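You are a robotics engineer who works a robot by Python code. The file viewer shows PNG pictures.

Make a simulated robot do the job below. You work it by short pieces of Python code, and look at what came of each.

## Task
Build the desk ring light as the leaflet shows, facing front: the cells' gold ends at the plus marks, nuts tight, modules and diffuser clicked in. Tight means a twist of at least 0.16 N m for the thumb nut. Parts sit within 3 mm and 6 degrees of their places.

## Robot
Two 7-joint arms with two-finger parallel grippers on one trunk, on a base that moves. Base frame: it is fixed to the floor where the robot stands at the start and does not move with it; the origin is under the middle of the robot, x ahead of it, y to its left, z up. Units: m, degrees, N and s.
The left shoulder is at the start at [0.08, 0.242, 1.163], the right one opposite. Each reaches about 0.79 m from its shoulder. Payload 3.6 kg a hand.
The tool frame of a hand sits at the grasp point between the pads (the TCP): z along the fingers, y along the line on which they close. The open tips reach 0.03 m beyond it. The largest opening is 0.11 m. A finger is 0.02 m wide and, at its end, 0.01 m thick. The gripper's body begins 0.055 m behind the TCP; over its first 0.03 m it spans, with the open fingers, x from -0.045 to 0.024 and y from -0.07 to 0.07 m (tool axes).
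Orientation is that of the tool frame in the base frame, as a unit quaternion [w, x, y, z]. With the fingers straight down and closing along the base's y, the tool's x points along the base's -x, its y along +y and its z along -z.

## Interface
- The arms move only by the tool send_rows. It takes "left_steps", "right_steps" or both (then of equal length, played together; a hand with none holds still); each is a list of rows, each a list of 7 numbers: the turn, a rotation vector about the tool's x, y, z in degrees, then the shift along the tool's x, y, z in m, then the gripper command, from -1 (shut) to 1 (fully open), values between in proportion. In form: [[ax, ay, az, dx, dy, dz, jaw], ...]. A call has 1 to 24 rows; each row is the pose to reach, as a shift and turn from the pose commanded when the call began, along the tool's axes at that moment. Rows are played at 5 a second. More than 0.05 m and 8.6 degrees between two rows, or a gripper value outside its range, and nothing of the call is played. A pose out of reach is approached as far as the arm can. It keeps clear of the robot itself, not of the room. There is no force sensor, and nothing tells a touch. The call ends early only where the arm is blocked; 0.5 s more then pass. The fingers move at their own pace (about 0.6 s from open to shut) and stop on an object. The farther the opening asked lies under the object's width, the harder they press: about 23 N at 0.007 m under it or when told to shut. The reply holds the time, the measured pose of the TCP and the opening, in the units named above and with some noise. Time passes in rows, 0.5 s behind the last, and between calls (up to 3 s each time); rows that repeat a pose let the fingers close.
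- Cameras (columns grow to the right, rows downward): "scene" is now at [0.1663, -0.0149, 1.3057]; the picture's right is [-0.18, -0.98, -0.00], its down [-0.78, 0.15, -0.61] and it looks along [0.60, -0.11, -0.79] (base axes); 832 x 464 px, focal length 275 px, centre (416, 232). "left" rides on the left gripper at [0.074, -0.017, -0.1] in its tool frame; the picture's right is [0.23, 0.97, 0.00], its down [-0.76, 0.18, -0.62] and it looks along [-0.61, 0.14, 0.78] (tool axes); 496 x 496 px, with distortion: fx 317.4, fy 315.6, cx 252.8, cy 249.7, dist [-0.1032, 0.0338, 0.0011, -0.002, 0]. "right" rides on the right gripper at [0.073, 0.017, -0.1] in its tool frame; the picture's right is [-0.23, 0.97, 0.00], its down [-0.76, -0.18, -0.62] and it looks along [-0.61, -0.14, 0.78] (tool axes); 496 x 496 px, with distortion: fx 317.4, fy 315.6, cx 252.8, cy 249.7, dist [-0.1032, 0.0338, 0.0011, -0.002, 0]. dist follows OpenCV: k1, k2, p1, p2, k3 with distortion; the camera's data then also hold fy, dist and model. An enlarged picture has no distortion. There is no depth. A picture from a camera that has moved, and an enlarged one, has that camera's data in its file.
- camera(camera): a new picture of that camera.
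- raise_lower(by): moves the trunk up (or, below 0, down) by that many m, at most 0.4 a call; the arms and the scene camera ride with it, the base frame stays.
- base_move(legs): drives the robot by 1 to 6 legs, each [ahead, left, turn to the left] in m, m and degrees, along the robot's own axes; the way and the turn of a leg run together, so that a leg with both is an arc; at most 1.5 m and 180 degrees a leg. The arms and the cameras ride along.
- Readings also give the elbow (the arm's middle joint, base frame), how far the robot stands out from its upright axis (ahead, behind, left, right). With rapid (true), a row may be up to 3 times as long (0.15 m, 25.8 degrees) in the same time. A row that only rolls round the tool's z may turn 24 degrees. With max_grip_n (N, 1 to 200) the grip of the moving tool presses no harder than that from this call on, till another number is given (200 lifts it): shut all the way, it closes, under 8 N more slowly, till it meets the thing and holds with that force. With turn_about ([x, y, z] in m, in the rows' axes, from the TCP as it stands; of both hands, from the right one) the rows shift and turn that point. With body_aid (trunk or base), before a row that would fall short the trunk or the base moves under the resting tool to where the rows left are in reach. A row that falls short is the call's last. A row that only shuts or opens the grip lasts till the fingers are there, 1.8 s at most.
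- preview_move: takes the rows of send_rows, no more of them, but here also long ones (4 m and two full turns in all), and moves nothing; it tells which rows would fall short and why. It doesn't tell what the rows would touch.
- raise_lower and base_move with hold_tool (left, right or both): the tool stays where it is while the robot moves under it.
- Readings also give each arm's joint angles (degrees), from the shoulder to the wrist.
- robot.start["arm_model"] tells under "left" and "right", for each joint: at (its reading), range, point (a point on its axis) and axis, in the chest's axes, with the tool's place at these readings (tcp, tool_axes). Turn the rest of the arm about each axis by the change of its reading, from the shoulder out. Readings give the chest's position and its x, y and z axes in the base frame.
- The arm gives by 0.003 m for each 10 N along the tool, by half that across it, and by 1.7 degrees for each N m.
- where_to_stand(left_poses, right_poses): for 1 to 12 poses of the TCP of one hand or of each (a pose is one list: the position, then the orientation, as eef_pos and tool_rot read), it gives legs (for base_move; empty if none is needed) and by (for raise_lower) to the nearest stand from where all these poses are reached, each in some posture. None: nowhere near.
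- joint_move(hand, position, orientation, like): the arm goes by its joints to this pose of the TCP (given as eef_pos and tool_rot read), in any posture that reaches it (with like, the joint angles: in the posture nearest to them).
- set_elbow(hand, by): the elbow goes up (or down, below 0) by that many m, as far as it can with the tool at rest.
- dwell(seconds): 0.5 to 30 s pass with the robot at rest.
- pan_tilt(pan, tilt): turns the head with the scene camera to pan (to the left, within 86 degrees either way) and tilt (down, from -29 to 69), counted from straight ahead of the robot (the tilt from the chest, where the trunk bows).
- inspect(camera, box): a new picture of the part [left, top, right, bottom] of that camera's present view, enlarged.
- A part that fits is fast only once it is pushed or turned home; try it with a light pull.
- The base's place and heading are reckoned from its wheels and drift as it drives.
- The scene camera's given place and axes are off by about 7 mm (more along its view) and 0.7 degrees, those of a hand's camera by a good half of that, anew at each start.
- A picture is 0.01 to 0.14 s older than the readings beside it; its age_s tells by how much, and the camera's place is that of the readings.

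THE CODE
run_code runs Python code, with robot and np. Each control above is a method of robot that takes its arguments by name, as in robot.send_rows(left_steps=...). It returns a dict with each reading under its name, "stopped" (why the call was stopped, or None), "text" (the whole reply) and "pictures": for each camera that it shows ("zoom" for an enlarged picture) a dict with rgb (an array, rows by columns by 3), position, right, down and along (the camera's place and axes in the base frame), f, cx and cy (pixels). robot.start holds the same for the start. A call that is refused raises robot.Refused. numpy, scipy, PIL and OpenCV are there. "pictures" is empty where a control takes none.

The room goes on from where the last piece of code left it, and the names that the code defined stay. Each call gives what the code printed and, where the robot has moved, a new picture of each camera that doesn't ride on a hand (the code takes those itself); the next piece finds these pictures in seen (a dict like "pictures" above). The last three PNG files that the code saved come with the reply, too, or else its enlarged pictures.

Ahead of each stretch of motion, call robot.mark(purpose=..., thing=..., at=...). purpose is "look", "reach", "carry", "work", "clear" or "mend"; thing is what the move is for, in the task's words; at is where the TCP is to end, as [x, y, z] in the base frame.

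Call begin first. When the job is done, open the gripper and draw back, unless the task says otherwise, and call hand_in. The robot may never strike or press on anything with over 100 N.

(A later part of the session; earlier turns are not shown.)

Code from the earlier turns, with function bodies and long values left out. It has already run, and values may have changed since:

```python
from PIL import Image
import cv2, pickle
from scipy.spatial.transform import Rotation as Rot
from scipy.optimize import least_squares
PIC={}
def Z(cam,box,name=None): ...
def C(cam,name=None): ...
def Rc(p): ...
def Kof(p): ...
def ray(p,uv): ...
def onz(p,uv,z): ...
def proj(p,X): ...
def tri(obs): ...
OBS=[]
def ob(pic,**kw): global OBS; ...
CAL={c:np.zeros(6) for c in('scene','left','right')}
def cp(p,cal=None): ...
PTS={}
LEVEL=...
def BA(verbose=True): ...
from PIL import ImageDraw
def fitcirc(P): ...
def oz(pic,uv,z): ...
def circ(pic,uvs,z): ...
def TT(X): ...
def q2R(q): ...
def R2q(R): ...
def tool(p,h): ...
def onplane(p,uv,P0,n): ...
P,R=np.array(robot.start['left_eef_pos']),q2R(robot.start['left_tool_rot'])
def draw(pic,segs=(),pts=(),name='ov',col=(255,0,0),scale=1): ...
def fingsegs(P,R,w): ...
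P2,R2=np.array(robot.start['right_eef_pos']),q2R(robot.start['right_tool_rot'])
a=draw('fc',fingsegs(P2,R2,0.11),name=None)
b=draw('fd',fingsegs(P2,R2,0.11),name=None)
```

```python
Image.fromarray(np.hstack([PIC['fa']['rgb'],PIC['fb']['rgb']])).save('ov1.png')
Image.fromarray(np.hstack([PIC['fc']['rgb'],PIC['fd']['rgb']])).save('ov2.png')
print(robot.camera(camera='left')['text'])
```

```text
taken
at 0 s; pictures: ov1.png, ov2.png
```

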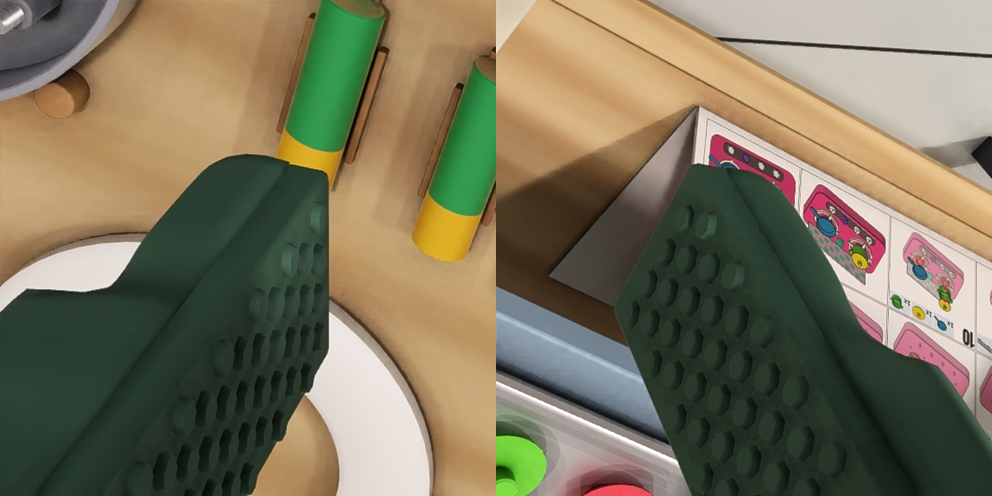

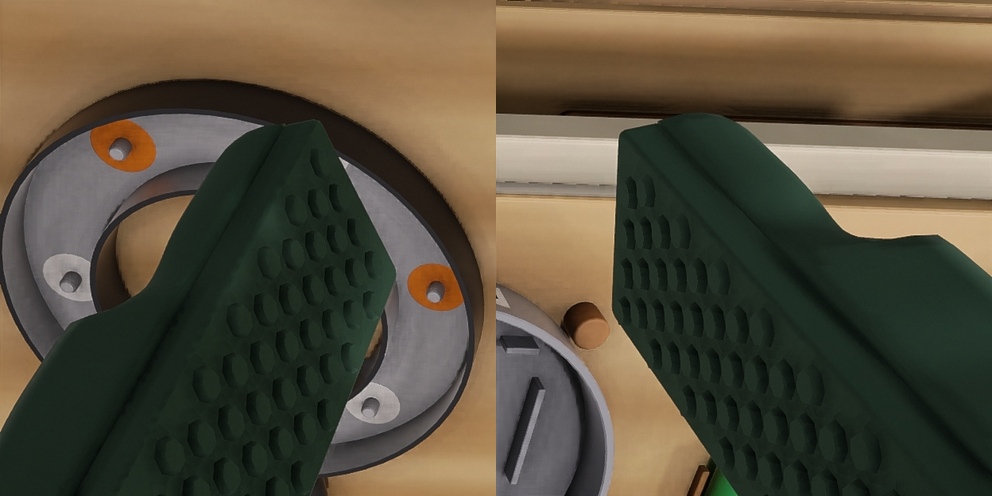

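```python
ST={k:v for k,v in robot.start.items() if k not in('pictures','text','arm_model')}
print(ST)
for n in PIC: PIC[n]['R']=dict(ST)
def Z(cam,box,name=None,save=True):
    p=robot.inspect(camera=cam, box=[int(round(b)) for b in box])['pictures']['zoom']; p['cam']=cam; p['R']=dict(ST)
    if name:
        PIC[name]=p
        if save: Image.fromarray(p['rgb']).save(name+'.png')
    return p
def C(cam,name=None,save=True):
    p=robot.camera(camera=cam)['pictures'][cam]; p['cam']=cam; p['R']=dict(ST)
    if name:
        PIC[name]=p
        if save: Image.fromarray(p['rgb']).save(name+'.png')
    return p
# finger obs: (pic, hand, sx, sy, uv)
FOBS=[('fa','left',1,-1,(328,171)),('fa','left',-1,-1,(329,354)),('fb','left',1,1,(694-496,163)),('fb','left',-1,1,(614-496,308)),
('fc','right',1,-1,(319,119)),('fc','right',-1,-1,(398,275)),('fd','right',1,1,(619-496,130)),('fd','right',-1,1,(612-496,316)),
('fingL','left',1,-1,(619,390))]
FP=np.array([0.01,0.0,0.03])
PRI={}
def BA(verbose=True,show=None):
    global FP
    from collections import Counter
    cnt=Counter(o[1] for o in OBS); names=[n for n in cnt if cnt[n]>1]; obs=[o for o in OBS if o[1] in names]
    x0=np.concatenate([CAL[c] for c in CAL]+[FP]+[tri([(cp(o[0]),o[2]) for o in obs if o[1]==n])[0] for n in names])
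    idx={n:i for i,n in enumerate(names)}
    pics=sorted(set(o[0] for o in obs)|set(o[0] for o in FOBS))
    keys=sorted(set((PIC[n]['cam'],PIC[n]['R']['t']) for n in pics)); kid={k:i for i,k in enumerate(keys)}
    n0=len(x0); x0=np.r_[x0,np.zeros(6*len(keys))]
    RC={n:Rc(PIC[n]) for n in pics}; TL={i:tool(o[0],o[1]) for i,o in enumerate(FOBS)}
    def nrm(n,uv): 
        d=RC[n].T@ray(PIC[n],uv)[1]; return d[:2]/d[2]
    N=np.array([nrm(o[0],o[2]) for o in obs]); NF=np.array([nrm(o[0],o[4]) for o in FOBS])
    pi={n:i for i,n in enumerate(pics)}; op=np.array([pi[o[0]] for o in obs]); ox=np.array([idx[o[1]] for o in obs])
    fs=np.array([PIC[n]['f'] for n in pics]); R0s=np.array([RC[n] for n in pics]); P0s=np.array([PIC[n]['position'] for n in pics])
    ci=np.array([list(CAL).index(PIC[n]['cam']) for n in pics]); ki=np.array([kid[(PIC[n]['cam'],PIC[n]['R']['t'])] for n in pics])
    def res(x):
        cal=x[:18].reshape(3,6); fp=x[18:21]; X=x[21:n0].reshape(-1,3); e=x[n0:].reshape(-1,6)
        c=cal[ci]+e[ki]; Ps=P0s+np.einsum('nij,nj->ni',R0s,c[:,:3]); Rs=R0s@Rot.from_rotvec(c[:,3:]).as_matrix()
        q=np.einsum('ni,nij->nj',X[ox]-Ps[op],Rs[op]); sig=np.hypot(1.2/fs[op],0.00015/q[:,2])
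        r=list(((q[:,:2]/q[:,2:]-N)/sig[:,None]).ravel())
        for i,(pic,h,sx,sy,uv) in enumerate(FOBS):
            P,R=TL[i]; w=PIC[pic]['R'][h+'_opening']; Xf=P+R@[sx*fp[0],sy*(w/2+fp[1]),fp[2]]
            j=pi[pic]; c0=cal[ci[j]]; q=(Xf-P0s[j]-R0s[j]@c0[:3])@(R0s[j]@Rot.from_rotvec(c0[3:]).as_matrix())
            r.extend((q[:2]/q[2]-NF[i])/np.hypot(2/fs[j],(0.0002 if PIC[pic]['cam']==h else 0.0006)/q[2]))
        for i,cn in enumerate(CAL):
            s=(0.005,0.008) if cn=='scene' else (0.003,0.005)
            r.extend(cal[i,:3]/s[0]); r.extend(cal[i,3:]/s[1])
        r.extend((fp-[0.01,0,0.03])/[0.001,0.0006,0.001])
        r.extend((e[:,:3]/0.0002).ravel()); r.extend((e[:,3:]/0.0007).ravel())
        for L in LEVEL:
            z=[X[idx[n]][2] for n in L if n in idx]
            if len(z)>1: r.extend((np.array(z)-np.mean(z))/0.0004)
        return np.array(r)
    s=least_squares(res,x0,loss='soft_l1',x_scale=0.001,f_scale=2)
    for i,c in enumerate(CAL): CAL[c]=s.x[6*i:6*i+6].copy()
    FP=s.x[18:21].copy()
    for n in names: PTS[n]=s.x[21+3*idx[n]:24+3*idx[n]].copy()
    cov=np.linalg.inv(s.jac.T@s.jac); sd=np.sqrt(np.diag(cov))
    for i,c in enumerate(CAL): print(c,(CAL[c][:3]*1000).round(1),np.degrees(CAL[c][3:]).round(2),'sd',(sd[6*i:6*i+3]*1000).round(1),np.degrees(sd[6*i+3:6*i+6]).round(2))
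    r=s.fun[:2*len(obs)].reshape(-1,2); rf=s.fun[2*len(obs):2*len(obs)+2*len(FOBS)]
    print('FP',FP,'rms',np.sqrt((r**2).mean()).round(2),'frms',np.sqrt((rf**2).mean()).round(2),'bad',[(o[0],o[1],rr.round(1)) for o,rr in zip(obs,r) if np.abs(rr).max()>2.5])
    e=s.x[n0:].reshape(-1,6); print('pose corr rms',(e[:,:3].std()*1000).round(2),np.degrees(e[:,3:].std()).round(3))
    if verbose:
        for n in names:
            if show is None or n in show: print(n,PTS[n],(sd[21+3*idx[n]:24+3*idx[n]]*1000).round(1))
BA()
AM=robot.start['arm_model']
def chest(): return np.array(ST['chest position']),np.array(ST['chest axes']).T
def fk(h,q,ch=None,full=False):
    m=AM[h]; R=np.eye(3); t=np.zeros(3); ax=[];pt=[]
    for i in range(7):
        a=np.array(m['axis'][i]);a=a/np.linalg.norm(a); p=np.array(m['point'][i])
        ax.append(R@a); pt.append(R@p+t)
        Ri=cv2.Rodrigues(a*np.radians(q[i]-m['at'][i]))[0]; t=t+R@(p-Ri@p); R=R@Ri
    cP,cR=ch or chest()
    P=cP+cR@(R@np.array(m['tcp'])+t); Rt=cR@R@np.array(m['tool_axes']).T
    if full: return P,Rt,np.array(ax)@cR.T,np.array(pt)@cR.T+cP
    return P,Rt
for h in('left','right'): print(fk(h,ST[h+'_joint angles'],full=True))
```

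```text
{'stopped': None, 't': 0.0, 'left_eef_pos': [0.4751, -0.0183, 1.1633], 'left_tool_rot': [-0.001, -0.001, 1.0, 0.0], 'left_opening': 0.11, 'left_joint angles': [130.9, 5.1, -98.2, 75.9, -96.1, 113.8, -148.1], 'left_elbow': [0.35, 0.2395, 1.3208], 'right_eef_pos': [0.3076, -0.3615, 1.143], 'right_tool_rot': [0.0, 0.0, 1.0, 0.001], 'right_opening': 0.1098, 'right_joint angles': [26.3, 142.6, -7.6, 129.7, 163.8, -84.3, 43.2], 'right_elbow': [0.0371, -0.433, 1.406], 'trunk travel left (down, up)': [-0.28, 0.484], 'robot x, y, heading': [0.0001, 0.0001, 0.0], 'stands out': [0.531, 0.27, 0.306, 0.508], 'chest position': [0.0602, -0.0009, 1.1657], 'chest axes': [[0.986, 0.0, -0.1669], [0.0, 1.0, 0.0002], [0.1669, -0.0002, 0.986]], 'head pan, tilt': [-10.6, 52.3]}
scene [ 6.1 -3.1  2.5] [-0.15  0.7  -0.42] sd [1.6 1.8 1.6] [0.21 0.17 0.12]
left [-0.5 -1.  -0.9] [-0.34  0.27  0.14] sd [0.6 0.8 1.4] [0.23 0.18 0.11]
right [-4.4  2.5  2.3] [-0.13  0.18 -0.13] sd [0.7 0.7 1.4] [0.18 0.23 0.11]
FP [0.0098 0.0008 0.03  ] rms 0.46 frms 0.34 bad []
pose corr rms 0.01 0.006
plusL [ 0.506  -0.2535  0.8163] [1.9 1.2 2.9]
plusR [ 0.4965 -0.2886  0.8163] [1.9 1.3 2.9]
sq [ 0.5457 -0.2827  0.8579] [2.  1.2 2.7]
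studF [ 0.4921 -0.2686  0.8477] [1.7 1.1 2.7]
studL [ 0.5855 -0.243   0.8475] [2.2 1.2 2.7]
studR [ 0.5605 -0.3366  0.8476] [2.1 1.4 2.7]
pegFL [ 0.5046 -0.2119  0.8218] [1.9 1.  2.9]
pegFR [ 0.475  -0.3243  0.8222] [1.8 1.4 2.9]
w1 [ 0.5425 -0.1557  0.8192] [2.1 0.9 3.1]
n2 [ 0.6682 -0.3662  0.8248] [3.3 1.8 3.4]
w2 [ 0.6534 -0.0917  0.8192] [2.9 1.  3.1]
w3 [0.6705 0.0703 0.8193] [3.1 1.7 3.1]
o2 [0.7213 0.0192 0.8192] [3.5 1.5 3.1]
n1 [0.5595 0.0247 0.8248] [2.3 1.3 3.4]
blue [ 0.5487 -0.0695  0.8268] [2.2 0.9 3.3]
bcFL [0.5494 0.1276 0.8125] [2.5 2.  3.7]
n3 [ 0.6761 -0.5312  0.8248] [3.6 3.  3.5]
cH1 [ 0.5753 -0.4073  0.8159] [2.6 1.9 3.4]
cH2 [ 0.6048 -0.4993  0.8159] [3.  2.6 3.4]
cH3 [ 0.51   -0.4789  0.8159] [2.3 2.3 3.4]
cC [ 0.5631 -0.4618  0.8159] [2.6 2.3 3.4]
o3 [ 0.453  -0.4763  0.8193] [1.9 2.1 3.1]
rp1 [ 0.5567 -0.6044  0.8194] [3.6 4.2 4.6]
(array([ 0.4737, -0.0196,  1.1623]), array([[-1.    , -0.0009,  0.0006],
       [-0.0009,  1.    ,  0.0003],
       [-0.0006,  0.0003, -1.    ]]), array([[ 0.    , -1.    , -0.    ],
       [-0.5199, -0.0001,  0.8543],
       [-0.8509, -0.0889, -0.5178],
       [ 0.5037,  0.142 , -0.8521],
       [-0.3521,  0.9345, -0.0524],
       [ 0.4567,  0.7354,  0.5006],
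       [-0.0006, -0.0003,  1.    ]]), array([[ 0.0794,  0.173 ,  1.1627],
       [ 0.0794,  0.241 ,  1.1627],
       [ 0.159 ,  0.2493,  1.2111],
       [ 0.3493,  0.24  ,  1.322 ],
       [ 0.4047,  0.1634,  1.3421],
       [ 0.4736, -0.0196,  1.3523],
       [ 0.4737, -0.0196,  1.2973]]))
(array([ 0.3068, -0.3622,  1.1432]), array([[-1.    , -0.002 , -0.001 ],
       [-0.002 ,  1.    , -0.0004],
       [ 0.001 , -0.0004, -1.    ]]), array([[ 0.    , -1.    , -0.    ],
       [-0.9577,  0.0001, -0.2877],
       [-0.2285, -0.6075,  0.7608],
       [-0.0466,  0.7874,  0.6147],
       [ 0.8942,  0.3071, -0.3257],
       [ 0.5936, -0.6302, -0.5005],
       [-0.001 , -0.0004, -1.    ]]), array([[ 0.0794, -0.1744,  1.1626],
       [ 0.0794, -0.2424,  1.1626],
       [ 0.058 , -0.2993,  1.2338],
       [ 0.0365, -0.435 ,  1.4061],
       [ 0.1318, -0.4223,  1.397 ],
       [ 0.307 , -0.3621,  1.3333],
       [ 0.3069, -0.3622,  1.2782]]))
at 0 s; pictures: none, as the robot has not moved
```

```python
Z('scene',[355,105,480,195],'S3')
Z('left',[50,165,230,325],'L3')
Z('scene',[585,150,695,250],'S4')
```

```text
at 0 s; pictures: S3.png, L3.png, S4.png
```

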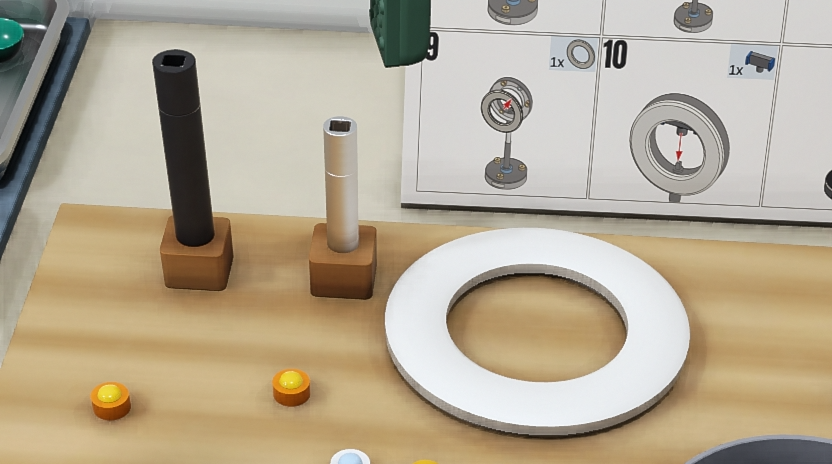

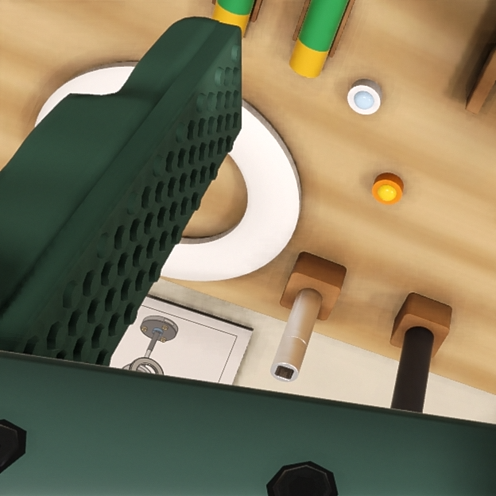

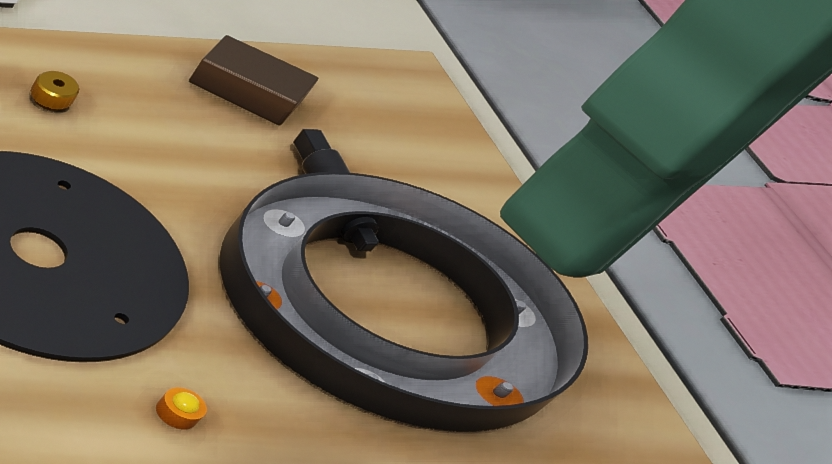

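```python
ob('S3',silT=(340,125),o1=(290.5,381),o2=(109.5,394))
ob('L3',silT=(285,372),o1=(388,193),w2=(364,99))
ob('S4',rp1=(290,216),rp2=(266,289),rp4=(508,386),rp5=(521,304),wtA=(205,62),wtB=(293,103),wtC=(318,79),wtD=(227,36))
ob('R2',rp2=(375,197),rp4=(163,101),rp5=(128,191),wtC=(275,410),wtB=(299,388),wtA=(376,430))
LEVEL.append(['rp1','rp2','rp4','rp5']); LEVEL.append(['wtA','wtB','wtC','wtD'])
BA(False)
def setframe():
    global O,ANG,RT
    O=(PTS['studF']+PTS['studL']+PTS['studR'])/3; O[2]=0
    a=[np.arctan2(*(PTS[n]-O)[1::-1])-np.radians(b) for n,b in(('studF',180),('studL',60),('studR',-60))]
    ANG=np.angle(np.exp(1j*np.array(a)).mean()); RT=Rot.from_rotvec([0,0,ANG]).as_matrix(); print(O,np.degrees(ANG))
def TT(X): return (np.array(X)-O)@RT
def W(x): return O+np.array(x)@RT.T
setframe()
for n in('silT','rp1','rp2','rp4','rp5','wtA','wtB','wtC','wtD','o1'): print(n,TT(PTS[n]))
print('pegs circle',fitcirc([TT(PTS[n]) for n in('rp1','rp2','rp4','rp5')]))
def tz(pic,uv,z): return TT(oz(pic,uv,z))
def tcirc(pic,uvs,z): return fitcirc([tz(pic,u,z) for u in uvs])
for z in(0.826,0.83,0.834):
    print(z,'ring outer',tcirc('S4',[(241,225),(330,173),(587,330),(500,406),(450,201)],z),'inner',tcirc('S4',[(301,250),(360,212),(519,315),(465,357)],z))
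    print('   R2',tcirc('R2',[(83,180),(200,74),(400,225),(350,305),(100,248)],z))
for z in(0.818,0.822): print('diff',tcirc('S3',[(385,320),(689,330),(540,228),(540,426)],z),tcirc('S3',[(447,320),(628,325),(540,264),(540,382)],z))
print('silver base',tz('S3',(343,243),0.84),'black base',tz('S3',(196,237),0.84))
for z in(0.93,0.94,0.95): print('black top',tz('S3',(174.5,60.5),z))
print('cells',[ (tri([(cp('S1'),a),(cp('L1'),b)])[1],TT(tri([(cp('S1'),a),(cp('L1'),b)])[0])) for a,b in[((608.5,279),(242,241)),((714,287),(120,181))]])
print('stem',[tz('S4',u,0.822) for u in[(306,140),(325,168),(362,228),(368,243)]])
print('clamp',[tz('clamp',u,0.813) for u in[(315,345),(268,315)]])
print('board',[tz('S4',(433,51),.812),tz('S3',(62,204),.812)])
```

```text
scene [ 6.4 -3.3  2.1] [-0.2   0.64 -0.38] sd [1.4 1.7 1.6] [0.2  0.14 0.11]
left [-0.5 -1.3 -0.8] [-0.45  0.27  0.19] sd [0.5 0.8 1.4] [0.23 0.17 0.11]
right [-4.   2.5  2.4] [-0.13  0.07 -0.23] sd [0.6 0.7 1.4] [0.18 0.21 0.11]
FP [0.0098 0.0007 0.03  ] rms 0.62 frms 0.35 bad [('R0', 'pegFL', array([1.3, 2.8])), ('R2', 'wtB', array([2.6, 1.6]))]
pose corr rms 0.01 0.007
[ 0.5468 -0.2832  0.    ] -14.818135389883953
silT [0.2034 0.2308 0.9056]
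rp1 [ 0.0935 -0.3093  0.8177]
rp2 [ 0.0385 -0.2776  0.8177]
rp4 [-0.017  -0.3738  0.8178]
rp5 [ 0.039  -0.4064  0.8177]
wtA [ 0.2182 -0.3005  0.8237]
wtB [ 0.1837 -0.3404  0.8235]
wtC [ 0.2052 -0.3616  0.8237]
Traceback (most recent call last):
  File "code17", line 16, in <module>
    for n in('silT','rp1','rp2','rp4','rp5','wtA','wtB','wtC','wtD','o1'): print(n,TT(PTS[n]))
                                                                                      ~~~^^^
KeyError: 'wtD'
at 0 s; pictures: none, as the robot has not moved
```

```python
ob('R2',wtA=None,wtB=None,wtC=None)
BA(False); setframe()
print('pegs circle',fitcirc([TT(PTS[n]) for n in('rp1','rp2','rp4','rp5')]))
def tz(pic,uv,z): return TT(oz(pic,uv,z))
def tcirc(pic,uvs,z): return fitcirc([tz(pic,u,z) for u in uvs])
for z in(0.826,0.83,0.834):
    print(z,'ring outer',tcirc('S4',[(241,225),(330,173),(587,330),(500,406),(450,201)],z),'inner',tcirc('S4',[(301,250),(360,212),(519,315),(465,357)],z))
    print('   R2',tcirc('R2',[(83,180),(200,74),(400,225),(350,305),(100,248)],z))
for z in(0.818,0.822): print('diff',tcirc('S3',[(385,320),(689,330),(540,228),(540,426)],z),tcirc('S3',[(447,320),(628,325),(540,264),(540,382)],z))
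print('silver base',tz('S3',(343,243),0.84),'black base',tz('S3',(196,237),0.84))
for z in(0.93,0.94,0.95): print('black top',tz('S3',(174.5,60.5),z))
print('cells',[ (tri([(cp('S1'),a),(cp('L1'),b)])[1],TT(tri([(cp('S1'),a),(cp('L1'),b)])[0])) for a,b in[((608.5,279),(242,241)),((714,287),(120,181))]])
print('stem',[tz('S4',u,0.822) for u in[(306,140),(325,168),(362,228),(368,243)]])
print('clamp',[tz('clamp',u,0.813) for u in[(315,345),(268,315)]])
print('board',[tz('S4',(433,51),.812),tz('S3',(62,204),.812)])
for z in (0.825,0.83):
    print('wt',[tz('S4',u,z) for u in[(205,62),(293,103),(318,79),(227,36)]]);print('  ',[tz('R2',u,z) for u in[(376,430),(299,388),(275,410)]])
print(TT([0,0,0]))
```

```text
scene [ 6.1 -2.9  2.3] [-0.14  0.68 -0.39] sd [1.4 1.7 1.6] [0.2  0.14 0.11]
left [-0.4 -1.2 -0.9] [-0.4   0.25  0.19] sd [0.5 0.8 1.4] [0.23 0.17 0.11]
right [-4.3  2.6  2.3] [-0.11  0.16 -0.17] sd [0.7 0.7 1.4] [0.18 0.22 0.11]
FP [0.0098 0.0008 0.03  ] rms 0.45 frms 0.36 bad [('R0', 'pegFL', array([1.2, 2.6]))]
pose corr rms 0.01 0.007
[ 0.5461 -0.2828  0.    ] -14.827664552896955
pegs circle (array([ 0.0373, -0.3403]), np.float64(0.0639), array([-0.2,  0.2, -0.2,  0.2]))
0.826 ring outer (array([ 0.0433, -0.346 ]), np.float64(0.0798), array([ 0.2,  0.3,  0.9, -0.6, -0.9])) inner (array([ 0.0436, -0.3461]), np.float64(0.0501), array([ 0.3, -0.3,  0.3, -0.3]))
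   R2 (array([ 0.0451, -0.3462]), np.float64(0.0816), array([-3.8,  0.8,  1. , -1.6,  3.5]))
0.83 ring outer (array([ 0.0394, -0.3418]), np.float64(0.0791), array([ 0.2,  0.3,  0.9, -0.6, -0.9])) inner (array([ 0.0396, -0.3419]), np.float64(0.0497), array([ 0.3, -0.3,  0.3, -0.3]))
   R2 (array([ 0.042 , -0.3442]), np.float64(0.0808), array([-3.8,  0.8,  1. , -1.6,  3.4]))
0.834 ring outer (array([ 0.0354, -0.3376]), np.float64(0.0785), array([ 0.2,  0.3,  0.9, -0.6, -0.9])) inner (array([ 0.0357, -0.3377]), np.float64(0.0492), array([ 0.3, -0.3,  0.3, -0.3]))
   R2 (array([ 0.0388, -0.3423]), np.float64(0.08), array([-3.7,  0.8,  1. , -1.6,  3.4]))
diff (array([0.1715, 0.1243]), np.float64(0.0807), array([-0.1, -0.1,  0.1,  0.2])) (array([0.1714, 0.1239]), np.float64(0.0482), array([-0.1, -0.1,  0.1,  0.1]))
diff (array([0.1666, 0.1245]), np.float64(0.0801), array([-0.1, -0.1,  0.1,  0.2])) (array([0.1664, 0.1242]), np.float64(0.0478), array([-0.1, -0.1,  0.1,  0.1]))
silver base [0.1989 0.2299 0.84  ] black base [0.197  0.3086 0.84  ]
black top [0.2144 0.3125 0.93  ]
black top [0.1972 0.3083 0.94  ]
black top [0.18   0.3042 0.95  ]
cells [([0.4, 0.4], array([-0.0124,  0.175 ,  0.8204])), ([0.1, 0.1], array([-0.012 ,  0.1301,  0.819 ]))]
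stem [array([ 0.1544, -0.3377,  0.822 ]), array([ 0.1315, -0.3397,  0.822 ]), array([ 0.0851, -0.3418,  0.822 ]), array([ 0.074 , -0.3405,  0.822 ])]
clamp [array([ 0.1909, -0.1188,  0.813 ]), array([ 0.1984, -0.112 ,  0.813 ])]
board [array([ 0.2578, -0.4583,  0.812 ]), array([0.2586, 0.3998, 0.812 ])]
wt [array([ 0.2166, -0.2996,  0.825 ]), array([ 0.1829, -0.3389,  0.825 ]), array([ 0.2064, -0.3618,  0.825 ]), array([ 0.2433, -0.3212,  0.825 ])]
   [array([ 0.2181, -0.2991,  0.825 ]), array([ 0.1806, -0.3406,  0.825 ]), array([ 0.2011, -0.3592,  0.825 ])]
wt [array([ 0.2098, -0.2948,  0.83  ]), array([ 0.1765, -0.3338,  0.83  ]), array([ 0.1998, -0.3564,  0.83  ]), array([ 0.2363, -0.3163,  0.83  ])]
   [array([ 0.2121, -0.2973,  0.83  ]), array([ 0.175 , -0.3383,  0.83  ]), array([ 0.1954, -0.3566,  0.83  ])]
[-0.6003  0.1336  0.    ]
at 0 s; pictures: none, as the robot has not moved
```

```python
def Rd(yaw,tilt=0,tdir=0):
    # fingers down, table-frame yaw (0: camera on the robot's side, closing along y'); tilt leans the tips toward table direction tdir
    R=Rot.from_rotvec([0,0,ANG+np.radians(yaw)]).as_matrix()@np.diag([-1.,1,-1])
    a=ANG+np.radians(tdir); ax=np.array([np.sin(a),-np.cos(a),0])
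    return Rot.from_rotvec(ax*np.radians(tilt)).as_matrix()@R
def Rh(roll,yaw=0,pitch=0):
    # fingers along +x' ; roll 0: camera above, closing horizontally
    R=np.array([[0,0,1.],[0,-1,0],[1,0,0]])
    return RT@Rot.from_euler('ZY',[yaw,pitch],degrees=True).as_matrix()@R@Rot.from_rotvec([0,0,np.radians(roll)]).as_matrix()
def pose(x,R): return list(map(float,W(x)))+list(map(float,R2q(R)))
print(np.linalg.det(Rh(0)),Rh(0))
Lp=[pose([0.02,0.13,.845],Rd(90)),pose([0.2,0.31,.94],Rd(0)),pose([0.2,0.23,.91],Rd(0)),pose([0.03,.37,.845],Rd(0)),pose([0,0,.87],Rd(0)),pose([0,0,1.05],Rd(0))]
Rp=[pose([0.21,-0.33,.845],Rd(-40)),pose([0.06,-0.17,.845],Rd(0)),pose([0.19,-0.2,.845],Rd(0)),pose([0,0,.87],Rd(0)),pose([-0.03,-0.34,.845],Rd(90))]
print(robot.where_to_stand(left_poses=Lp,right_poses=Rp)['text'])
print(robot.where_to_stand(left_poses=Lp)['text'])
print(robot.where_to_stand(right_poses=Rp)['text'])
Lh=[pose([-0.06,0,1.124],Rh(0)),pose([-0.1,0,1.19],Rh(0)),pose([-0.1,0,1.06],Rh(0))]
print(robot.where_to_stand(left_poses=Lh)['text'])
print(robot.where_to_stand(right_poses=Lh)['text'])
def ik(h,P,R,q0,ch=None,it=60):
    q=np.array(q0,float); rg=np.array(AM[h]['range'])
    for k in range(it):
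        p,r,ax,pt=fk(h,q,ch,True)
        e=np.r_[P-p,0.3*cv2.Rodrigues(R@r.T)[0].ravel()]
        if np.linalg.norm(e)<2e-4: return q,True
        J=np.vstack([np.cross(ax,p-pt).T,0.3*ax.T])
        m=np.minimum(q-rg[:,0],rg[:,1]-q); w=np.clip(m/15,0.05,1)
        Jw=J*w; dq=w*(Jw.T@np.linalg.solve(Jw@Jw.T+1e-4*np.eye(6),e))
        dq=np.degrees(dq); dq*=min(1,25/np.abs(dq).max()); q=np.clip(q+dq,rg[:,0],rg[:,1])
    return q,False
def margin(h,q): rg=np.array(AM[h]['range']); return np.minimum(q-rg[:,0],rg[:,1]-q).min()
```

```text
0.9999999999999998 [[ 0.     -0.2559  0.9667]
 [ 0.     -0.9667 -0.2559]
 [ 1.      0.      0.    ]]
legs: [[0.15, -0.15, 0.0], [0.0, 0.0, -15.0]]
by: -0.2
legs: [[0.15, -0.15, 0.0], [0.0, 0.0, -30.0]]
by: 0.0
legs: [[0.15, -0.15, 0.0]]
by: -0.1
legs: [[0.0, -0.075, 0.0]]
by: 0.0
legs: [[-0.075, 0.0, 0.0]]
by: 0.0
at 0 s; pictures: scene
```

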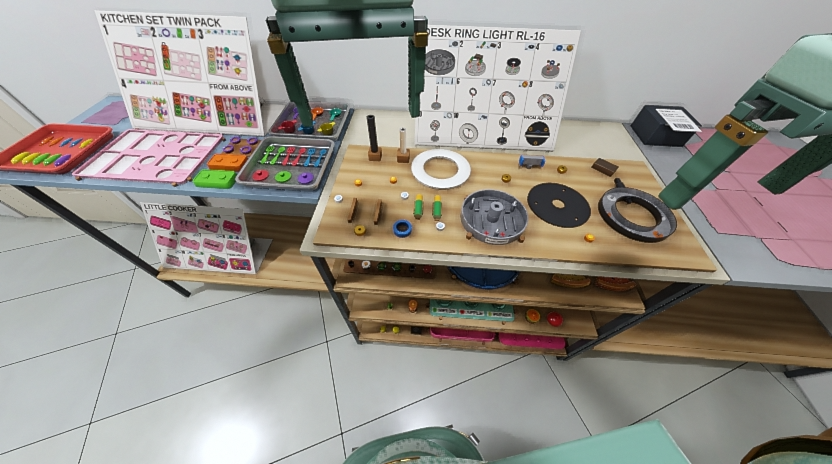

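```python
import time
def tostand(st,x,R):
    # pose (table coords x, world rotation R) as seen from a robot standing at st=(x',y',heading), expressed in the present base frame
    Rs=Rot.from_rotvec([0,0,np.radians(st[2])]).as_matrix()
    return Rs.T@(np.array(x)-[st[0],st[1],0]), Rs.T@RT.T@R
def reach(st,h,x,R):
    P,Rr=tostand(st,x,R); t=robot.where_to_stand(**{h+'_poses':[list(map(float,P))+list(map(float,R2q(Rr)))]})
    return 'ok' if (t.get('legs')==[] and t.get('by')==0) else t['text'].replace('\n',' ')
def Rside(ang,flip=False):
    # fingers in the ring's plane, pointing at its centre from clock angle ang (0 top, 90 robot's right), closing along x'
    a=np.radians(ang); z=np.array([0,np.sin(a),-np.cos(a)]); y=np.array([1.,0,0])*(-1 if flip else 1)
    return RT@np.array([np.cross(y,z),y,z]).T
t0=time.time()
for st in[(-0.44,0,0),(-0.5,0,0),(-0.55,0,0),(-0.55,0.05,0)]:
    print(st)
    for nm,h,x,R in[('wt','right',[0.212,-0.33,.845],Rd(-42)),('n3','right',[0.19,-0.206,.845],Rd(0)),('blk','left',[0.197,0.309,.94],Rd(0)),('o1','left',[0.11,0.25,.845],Rd(0)),('o2','left',[0.092,0.336,.845],Rd(0)),
      ('ins0','left',[-0.07,0,1.124],Rh(0)),('insR','left',[-0.07,-0.064,1.124],Rh(90)),('insL','left',[-0.07,0.064,1.124],Rh(-90)),('holdtop','right',[0,0,1.226],Rside(0)),('hold45','right',[0,-0.021,1.217],Rside(45))]:
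        print('  ',nm,reach(st,h,x,R))
print(time.time()-t0)
```

```text
(-0.44, 0, 0)
   wt legs: [[0.075, 0.0, 0.0]] by: -0.1
   n3 legs: [] by: -0.2
   blk legs: [[0.075, 0.075, 0.0]] by: 0.0
   o1 legs: [] by: -0.1
   o2 ok
   ins0 legs: [[-0.075, 0.0, 0.0]] by: 0.0
   insR legs: [[-0.075, 0.0, 0.0]] by: 0.0
   insL legs: [[-0.075, 0.0, 0.0]] by: 0.0
   holdtop legs: [[0.075, 0.075, 0.0]] by: 0.0
   hold45 legs: [] by: 0.1
(-0.5, 0, 0)
   wt legs: [[0.15, 0.0, 0.0]] by: -0.1
   n3 legs: [[0.15, 0.0, 0.0]] by: 0.0
   blk legs: [[0.15, 0.0, 0.0]] by: 0.0
   o1 legs: [[0.075, 0.0, 0.0]] by: 0.0
   o2 legs: [] by: -0.1
   ins0 legs: [] by: 0.1
   insR ok
   insL ok
   holdtop legs: [[0.15, 0.0, 0.0]] by: 0.0
   hold45 legs: [] by: 0.1
(-0.55, 0, 0)
   wt legs: [[0.225, 0.0, 0.0]] by: 0.0
   n3 legs: [[0.15, 0.0, 0.0]] by: -0.1
   blk legs: [[0.225, 0.0, 0.0]] by: 0.0
   o1 legs: [[0.075, 0.0, 0.0]] by: -0.1
   o2 legs: [[0.075, 0.0, 0.0]] by: -0.1
   ins0 ok
   insR ok
   insL ok
   holdtop legs: [[0.0, 0.0, 30.0]] by: 0.0
   hold45 legs: [[0.0, 0.0, 15.0]] by: 0.0
(-0.55, 0.05, 0)
   wt legs: [[0.15, 0.0, 0.0]] by: -0.2
   n3 legs: [[0.15, 0.0, 0.0]] by: -0.1
   blk legs: [[0.15, 0.0, 0.0]] by: -0.1
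   o1 legs: [[0.075, 0.0, 0.0]] by: -0.1
   o2 legs: [[0.075, 0.0, 0.0]] by: -0.1
   ins0 ok
   insR ok
   insL ok
   holdtop legs: [[0.075, 0.075, 0.0]] by: 0.1
   hold45 legs: [[0.075, 0.0, 0.0]] by: 0.0
12.497057914733887
at 0 s; pictures: scene
```

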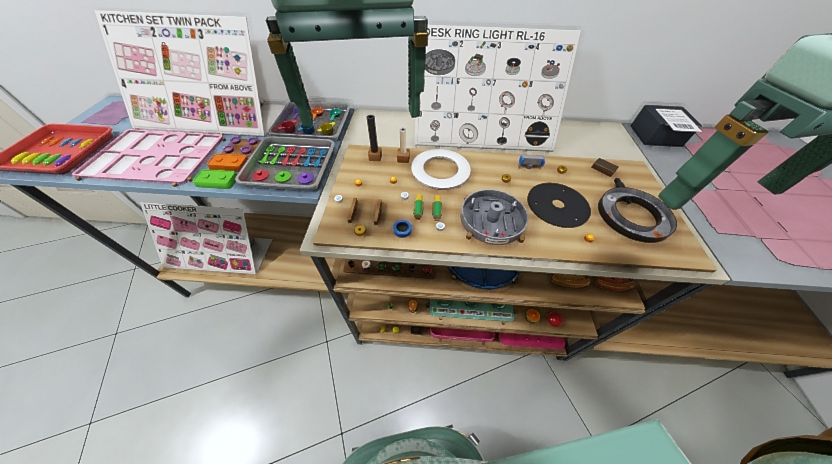

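```python
Z('scene',[280,220,832,464],'floor')
C('scene','sc0',save=False)
for nm,uv,z in[('legL foot',(359,343),0),('legR foot',(563,358),0),('edgeL',(303,251),0.80),('edgeR',(730,283),0.80),('wheel',(420,428),0.2),('wheel',(420,428),0.15),('teal',(660,421),0.3),('teal',(660,421),0.5)]:
    print(nm,oz('sc0',uv,z),tz('sc0',uv,z))
```

```text
legL foot [0.5689 0.1495 0.    ] [-0.0885  0.4237  0.    ]
legR foot [ 0.3387 -0.7395  0.    ] [-0.0836 -0.4946  0.    ]
edgeL [0.541  0.1529 0.8   ] [-0.1164  0.4199  0.8   ]
edgeR [ 0.3044 -0.7149  0.8   ] [-0.1231 -0.4796  0.8   ]
wheel [ 0.2015 -0.0563  0.2   ] [-0.391   0.1307  0.2   ]
wheel [ 0.203  -0.0579  0.15  ] [-0.3892  0.1296  0.15  ]
teal [ 0.0798 -0.7764  0.3   ] [-0.3244 -0.5965  0.3   ]
teal [ 0.0975 -0.6263  0.5   ] [-0.3457 -0.4469  0.5   ]
at 0 s; pictures: floor.png
```

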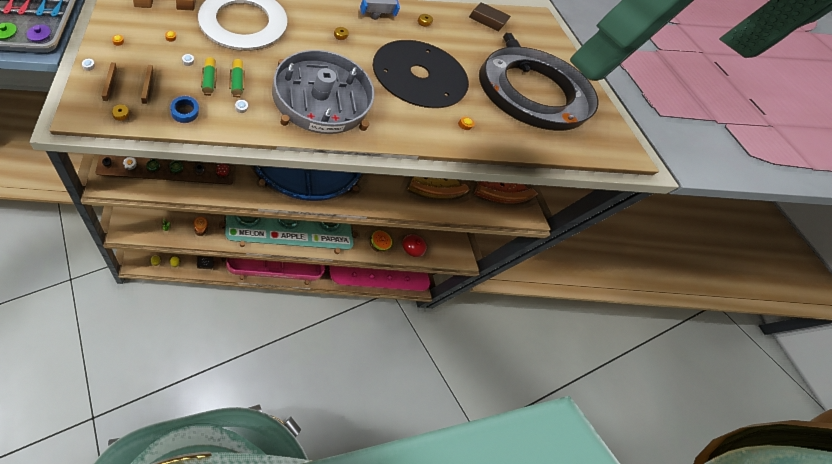

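```python
CMD={h:(np.array(ST[h+'_eef_pos']),q2R(ST[h+'_tool_rot'])) for h in('left','right')}
JAW={'left':1.0,'right':1.0}
def jaw(w): return float(np.clip(2*w/0.11-1,-1,1))
def torows(h,path,base=None):
    P0,R0=base or CMD[h]
    return [[*map(float,np.degrees(Rot.from_matrix(R0.T@R).as_rotvec())),*map(float,R0.T@(P-P0)),float(j)] for P,R,j in path]
def prev(h,path):
    return robot.preview_move(**{h+'_steps':torows(h,path)})['text']
for st in[(-0.42,0,0),(-0.44,0,0)]:
  for nm,h,x,R in[('wt','right',[0.212,-0.33,.845],Rd(-42)),('n3','right',[0.19,-0.206,.845],Rd(0)),('blk','left',[0.197,0.309,.94],Rd(0))]:
    P,Rr=tostand(st,x,R); print(st,nm,prev(h,[(P,Rr,1)]))
    q,ok=ik(h,P,Rr,ST[h+'_joint angles'],it=200); print('   ',q.round(),ok)
```

```text
(-0.42, 0, 0) wt right hand would fall short: row 1 (row 1: joint 1, 2 at its end (1 is at the shoulder); short by 0.05 m and 5.0 degrees; another posture of the arm reaches the last pose; with body_aid the robot looks for a place from which the rows are in reach)
    [-66. 147.  38.  61. 143. -63.  75.] False
(-0.42, 0, 0) n3 right hand would fall short: row 1 (row 1: joint 1, 2 at its end (1 is at the shoulder); short by 0.08 m and 0.0 degrees; another posture of the arm reaches the last pose; with body_aid the robot looks for a place from which the rows are in reach)
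    [-66. 147.  49.  75. 128. -65.  57.] False
(-0.42, 0, 0) blk left hand would fall short: row 1 (row 1: joint 7 at its end (1 is at the shoulder); short by 0.057 m and 1.0 degrees; another posture of the arm reaches the last pose; with body_aid the robot looks for a place from which the rows are in reach)
    [ 123.   30. -144.   69.  -74.   71. -172.] False
(-0.44, 0, 0) wt right hand would fall short: row 1 (row 1: joint 1, 2 at its end (1 is at the shoulder); short by 0.068 m and 6.0 degrees; another posture of the arm reaches the last pose; with body_aid the robot looks for a place from which the rows are in reach)
    [-66. 147.  38.  57. 145. -64.  74.] False
(-0.44, 0, 0) n3 right hand would fall short: row 1 (row 1: joint 1, 2 at its end (1 is at the shoulder); short by 0.095 m and 0.0 degrees; another posture of the arm reaches the last pose; with body_aid the robot looks for a place from which the rows are in reach)
    [-66. 147.  49.  71. 130. -65.  55.] False
(-0.44, 0, 0) blk left hand would fall short: row 1 (row 1: joint 7 at its end (1 is at the shoulder); short by 0.088 m and 0.0 degrees; another posture of the arm reaches the last pose; with body_aid the robot looks for a place from which the rows are in reach)
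    [ 108.   38. -110.   64. -109.   90. -172.] False
at 0 s; pictures: scene
```

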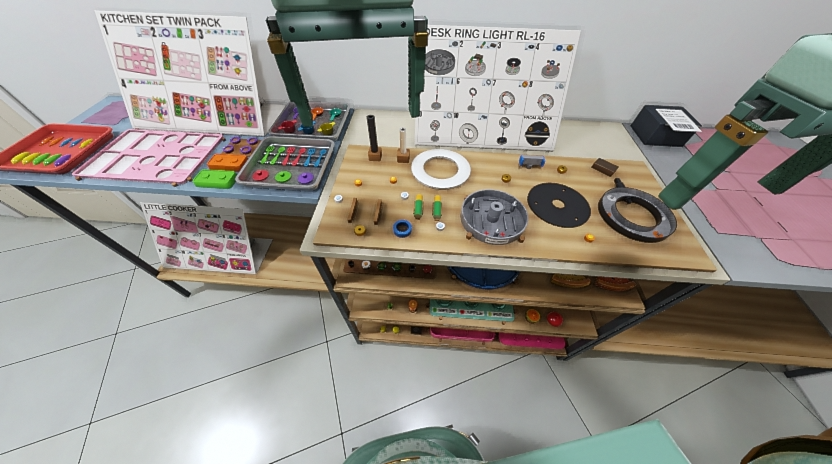

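```python
_A={h:np.array(AM[h]['axis'])/np.linalg.norm(AM[h]['axis'],axis=1)[:,None] for h in AM}
_P={h:np.array(AM[h]['point']) for h in AM}; _Q={h:np.array(AM[h]['at']) for h in AM}; RG=np.array(AM['left']['range'])
def _sk(a): return np.array([[0,-a[2],a[1]],[a[2],0,-a[0]],[-a[1],a[0],0]])
_K={h:[_sk(a) for a in _A[h]] for h in AM}
def bfk(h,Q,ch=None):
    cP,cR=ch or chest(); n=len(Q); R=np.tile(cR,(n,1,1)); t=np.tile(cP,(n,1)); ax=[];pt=[]
    for i in range(7):
        ax.append(R@_A[h][i]); pt.append(R@_P[h][i]+t); th=np.radians(Q[:,i]-_Q[h][i])[:,None,None]; K=_K[h][i]
        Ri=np.eye(3)+np.sin(th)*K+(1-np.cos(th))*(K@K); t=t+np.einsum('nij,nj->ni',R,_P[h][i]-Ri@_P[h][i]); R=R@Ri
    return R@np.array(AM[h]['tcp'])+t,R@np.array(AM[h]['tool_axes']).T,np.stack(ax,1),np.stack(pt,1)
def bik(h,P,R,Q,ch=None,it=60,center=0.0):
    Q=np.array(Q,float)
    for k in range(it):
        p,r,ax,pt=bfk(h,Q,ch); e=np.c_[P-p,0.3*Rot.from_matrix(R@r.transpose(0,2,1)).as_rotvec()]
        J=np.concatenate([np.cross(ax,p[:,None]-pt),0.3*ax],2).transpose(0,2,1)
        m=np.minimum(Q-RG[:,0],RG[:,1]-Q); w=np.clip(m/10,0.1,1); Jw=J*w[:,None]
        A=Jw@Jw.transpose(0,2,1)+1e-5*np.eye(6)
        dq=np.degrees(w*np.einsum('nji,nj->ni',Jw,np.linalg.solve(A,e[...,None])[...,0]))
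        if center and k<it-8:
            g=np.exp(-(Q-RG[:,0])/15)-np.exp(-(RG[:,1]-Q)/15); A2=J@J.transpose(0,2,1)+1e-7*np.eye(6)
            dq+=center*(g-np.einsum('nji,nj->ni',J,np.linalg.solve(A2,J@g[...,None])[...,0]))
        dq*=np.minimum(1,25/(np.abs(dq).max(1)+1e-9))[:,None]; Q=np.clip(Q+dq,RG[:,0],RG[:,1])
    p,r,ax,pt=bfk(h,Q,ch); e=np.linalg.norm(np.c_[P-p,0.3*Rot.from_matrix(R@r.transpose(0,2,1)).as_rotvec()],axis=1)
    return Q,e<1e-3,pt
rng=np.random.default_rng(0)
def sols(h,P,R,ch=None,n=150):
    Q,ok,pt=bik(h,P,R,rng.uniform(RG[:,0],RG[:,1],(n,7)),ch,it=110,center=10)
    Q=Q[ok];pt=pt[ok]; m=np.minimum(Q-RG[:,0],RG[:,1]-Q).min(1) if len(Q) else np.array([]); out=[]
    for i in np.argsort(-m):
        if all(np.abs(Q[i]-o[0]).max()>50 for o in out): out.append((Q[i],m[i],pt[i,3]))
    return out
def showsol(st,nm,h,x,R,k=4,ch=None):
    P,Rr=tostand(st,x,R) if st else (W(x),R); s=sols(h,P,Rr,ch); print(nm,h,'none' if not s else '')
    for q,m,e in s[:k]: print('    ',q.round().astype(int),'m',round(m),'elbow',e.round(2))
st=(-0.42,0,0)
for a in[('wt','right',[0.212,-0.33,.845],Rd(-42)),('n3','right',[0.19,-0.206,.845],Rd(0)),('ctr','right',[0,0,.87],Rd(0)),('ctr90','right',[0,0,.87],Rd(90)),('ctr-90','right',[0,0,.87],Rd(-90)),('ctr180','right',[0,0,.87],Rd(180)),
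 ('blk','left',[0.197,0.309,.94],Rd(0)),('cell','left',[0.02,0.13,.845],Rd(0)),('cell','left',[0.02,0.13,.845],Rd(180)),('ctr','left',[0,0,.87],Rd(0)),('ctr','left',[0,0,.87],Rd(180)),('top','left',[0,0,1.06],Rd(0))]:
    showsol(st,*a)
```

```text
wt right 
     [ 86  31 -87  47 112 -94  86] m 45 elbow [ 0.35 -0.38  1.1 ]
     [  65   18  -21   47   70 -122   87] m 41 elbow [ 0.34 -0.33  1.02]
     [  93   31 -106   47 -106   85 -147] m 25 elbow [ 0.36 -0.38  1.12]
     [  67   -2   29   47   17 -123   65] m 21 elbow [ 0.36 -0.25  1.02]
n3 right 
     [ 87  25 -91  61 111 -94  65] m 48 elbow [ 0.37 -0.35  1.1 ]
     [  63   14  -36   61   83 -128   69] m 36 elbow [ 0.34 -0.3   1.  ]
     [ 57  -3  -3  61 128 139 131] m 20 elbow [ 0.33 -0.23  0.97]
     [  97   23 -113   61 -102   80 -167] m 5 elbow [ 0.38 -0.34  1.14]
ctr right 
     [  82   13  -89  100  108 -109  122] m 36 elbow [ 0.38 -0.29  1.07]
     [  94   12 -103  100 -125   92 -118] m 35 elbow [ 0.39 -0.28  1.13]
     [  56    6  -60  100  164  152 -171] m 0 elbow [ 0.32 -0.25  0.96]
ctr90 right 
     [  83   13  -90  100  108 -108   31] m 36 elbow [ 0.38 -0.29  1.07]
     [  86   13  -94  100 -137  104  145] m 27 elbow [ 0.38 -0.29  1.09]
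     [ 54   5 -57 100 154 159  90] m 5 elbow [ 0.31 -0.24  0.95]
ctr-90 right 
     [  93   12 -101  100 -127   94  -29] m 35 elbow [ 0.39 -0.28  1.12]
     [  74   13  -80  100  107 -121 -145] m 27 elbow [ 0.36 -0.28  1.03]
     [ 54   5 -57 100 154 159 -89] m 5 elbow [ 0.31 -0.24  0.95]
     [ 130  -14 -146  100  142  -37  172] m 0 elbow [ 0.35 -0.15  1.3 ]
ctr180 right 
     [  82   13  -90  100  108 -109  -58] m 36 elbow [ 0.38 -0.29  1.07]
     [  92   13 -100  100 -128   96   60] m 36 elbow [ 0.39 -0.28  1.12]
     [ 54   5 -57 100 154 159   0] m 5 elbow [ 0.31 -0.24  0.95]
blk left 
     [  90   37  -77   63  117 -113   62] m 47 elbow [0.34 0.4  1.12]
     [  73  -13   40   63   13 -144   28] m 10 elbow [0.37 0.19 1.05]
     [ 74 -13  41  63  78 143  94] m 10 elbow [0.37 0.19 1.05]
     [ 68  19 -19  63 143 156 122] m 8 elbow [0.35 0.33 1.03]
cell left 
     [  69   34  -76  108  103 -115  108] m 36 elbow [0.32 0.39 1.03]
     [  92   34 -105  108 -128   88 -129] m 36 elbow [0.35 0.39 1.12]
cell left 
     [  69   34  -76  108  103 -115  -72] m 36 elbow [0.32 0.39 1.03]
     [  93   34 -106  108 -128   88   52] m 36 elbow [0.35 0.39 1.12]
     [ 44  21 -43 108 153 158 -15] m 6 elbow [0.26 0.33 0.93]
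ctr left 
     [  82   14  -89  100  108 -110  122] m 37 elbow [0.37 0.29 1.07]
     [  94   12 -102  100 -126   93 -118] m 35 elbow [0.39 0.28 1.12]
     [  56    7  -60  100  164  152 -171] m 0 elbow [0.32 0.25 0.96]
ctr left 
     [  83   14  -90  100  108 -108  -59] m 37 elbow [0.38 0.29 1.07]
     [  92   13 -100  100 -128   95   60] m 36 elbow [0.39 0.28 1.12]
top left 
     [ 114   14  -90  101 -112  111 -128] m 37 elbow [0.38 0.29 1.24]
     [ 114   14  -90  101  140 -110  123] m 24 elbow [0.38 0.29 1.24]
at 0 s; pictures: none, as the robot has not moved
```

```python
LOG=[]
STAND=0
for n in PIC: PIC[n]['stand']=0
def upd(r):
    for k,v in r.items():
        if k not in('pictures','text'): ST[k]=v
    LOG.append(dict(ST))
def meas(h): return np.array(ST[h+'_eef_pos']),q2R(ST[h+'_tool_rot'])
def resync(h): CMD[h]=meas(h)
d=RT@(np.array([-0.425,0,0])-TT([0,0,0])); th=ANG
a=Rot.from_rotvec([0,0,-th/2]).apply(d)*(th/2)/np.sin(th/2); print(d,a,np.degrees(th))
robot.mark(purpose='reach',thing='cells',at=list(map(float,W([0.02,0.13,0.85]))))
r=robot.base_move(legs=[[float(a[0]),float(a[1]),float(np.degrees(th))]]); upd(r); print(r['text'])
STAND=1
print(TT([*ST['robot x, y, heading'][:2],0]))
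```

```text
[ 0.1353 -0.174   0.    ] [ 0.157  -0.1555  0.    ] -14.827664552896955
t: 2.3
left_eef_pos: [0.5905, -0.3166, 1.1625]
left_tool_rot: [-0.001, 0.131, 0.991, 0.0]
left_opening: 0.11
left_joint angles: [130.9, 5.1, -98.3, 75.8, -96.1, 113.8, -148.3]
left_elbow: [0.5344, -0.0329, 1.3218]
right_eef_pos: [0.3394, -0.604, 1.1427]
right_tool_rot: [0.0, 0.13, 0.991, 0.002]
right_opening: 0.1098
right_joint angles: [26.3, 142.5, -7.6, 129.7, 163.8, -84.3, 43.2]
right_elbow: [0.0585, -0.6045, 1.4048]
trunk travel left (down, up): [-0.28, 0.484]
robot x, y, heading: [0.136, -0.1761, -15.0]
stands out: [0.533, 0.317, 0.305, 0.51]
chest position: [0.195, -0.1918, 1.1659]
chest axes: [[0.9518, -0.257, -0.1676], [0.2609, 0.9654, 0.0012], [0.1615, -0.0449, 0.9859]]
head pan, tilt: [-10.6, 52.3]
[-0.4237 -0.0018  0.    ]
at 2 s; pictures: scene
```

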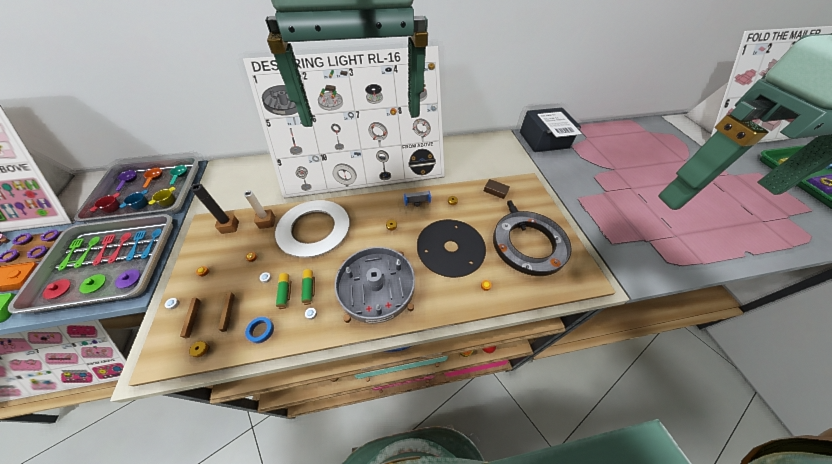

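```python
for h in CMD: resync(h)
def Z(cam,box,name=None,save=True):
    p=robot.inspect(camera=cam, box=[int(round(b)) for b in box])['pictures']['zoom']; p['cam']=cam; p['R']=dict(ST); p['stand']=STAND
    if name:
        PIC[name]=p
        if save: Image.fromarray(p['rgb']).save(name+'.png')
    return p
def C(cam,name=None,save=True):
    p=robot.camera(camera=cam)['pictures'][cam]; p['cam']=cam; p['R']=dict(ST); p['stand']=STAND
    if name:
        PIC[name]=p
        if save: Image.fromarray(p['rgb']).save(name+'.png')
    return p
def side(names,out='h'):
    ims=[PIC[n]['rgb'] if isinstance(n,str) else np.array(n) for n in names]; H=max(i.shape[0] for i in ims)
    Image.fromarray(np.hstack([np.pad(i,((0,H-i.shape[0]),(0,0),(0,0))) for i in ims])).save(out+'.png')
C('left','l1',False);C('right','r1',False);side(['l1','r1'])
Z('scene',[305,240,445,325],'S10')
Z('scene',[160,245,325,360],'S11')
```

```text
at 2 s; pictures: h.png, S10.png, S11.png
```

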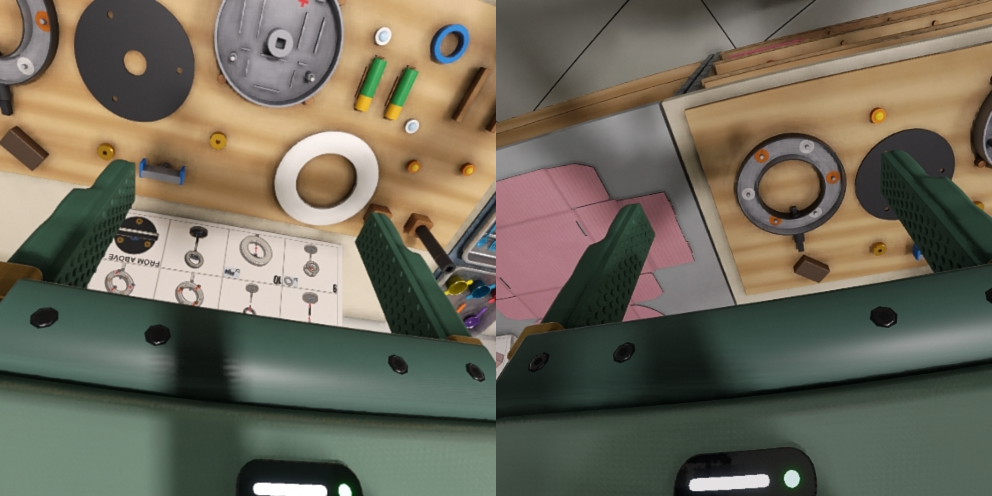

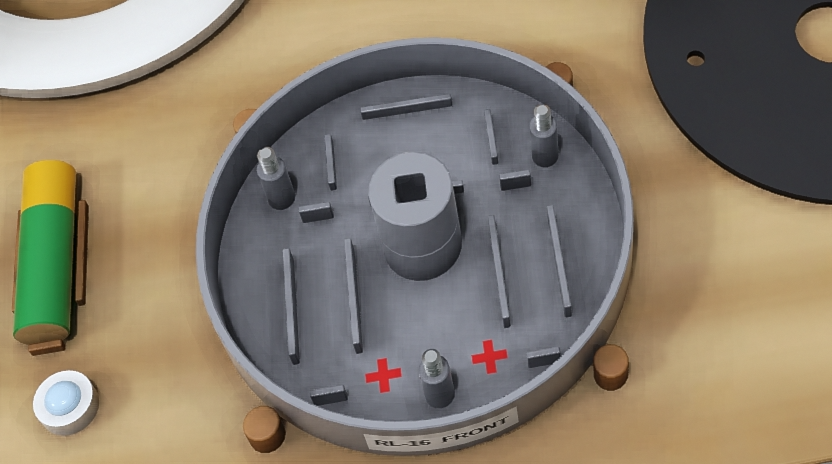

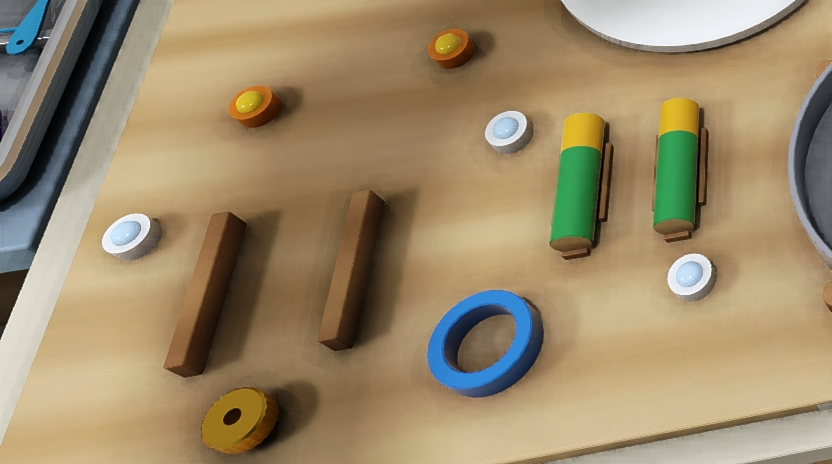

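```python
Z('left',[212,0,345,120],'L10',False); Z('left',[340,20,480,185],'L11',False); side(['L10','L11'],'h1')
Z('left',[70,20,235,190],'L12',False); Z('right',[230,125,360,290],'R10',False); side(['L12','R10'],'h2')
Z('scene',[380,170,580,300],'S12')
```

```text
at 2 s; pictures: h1.png, h2.png, S12.png
```

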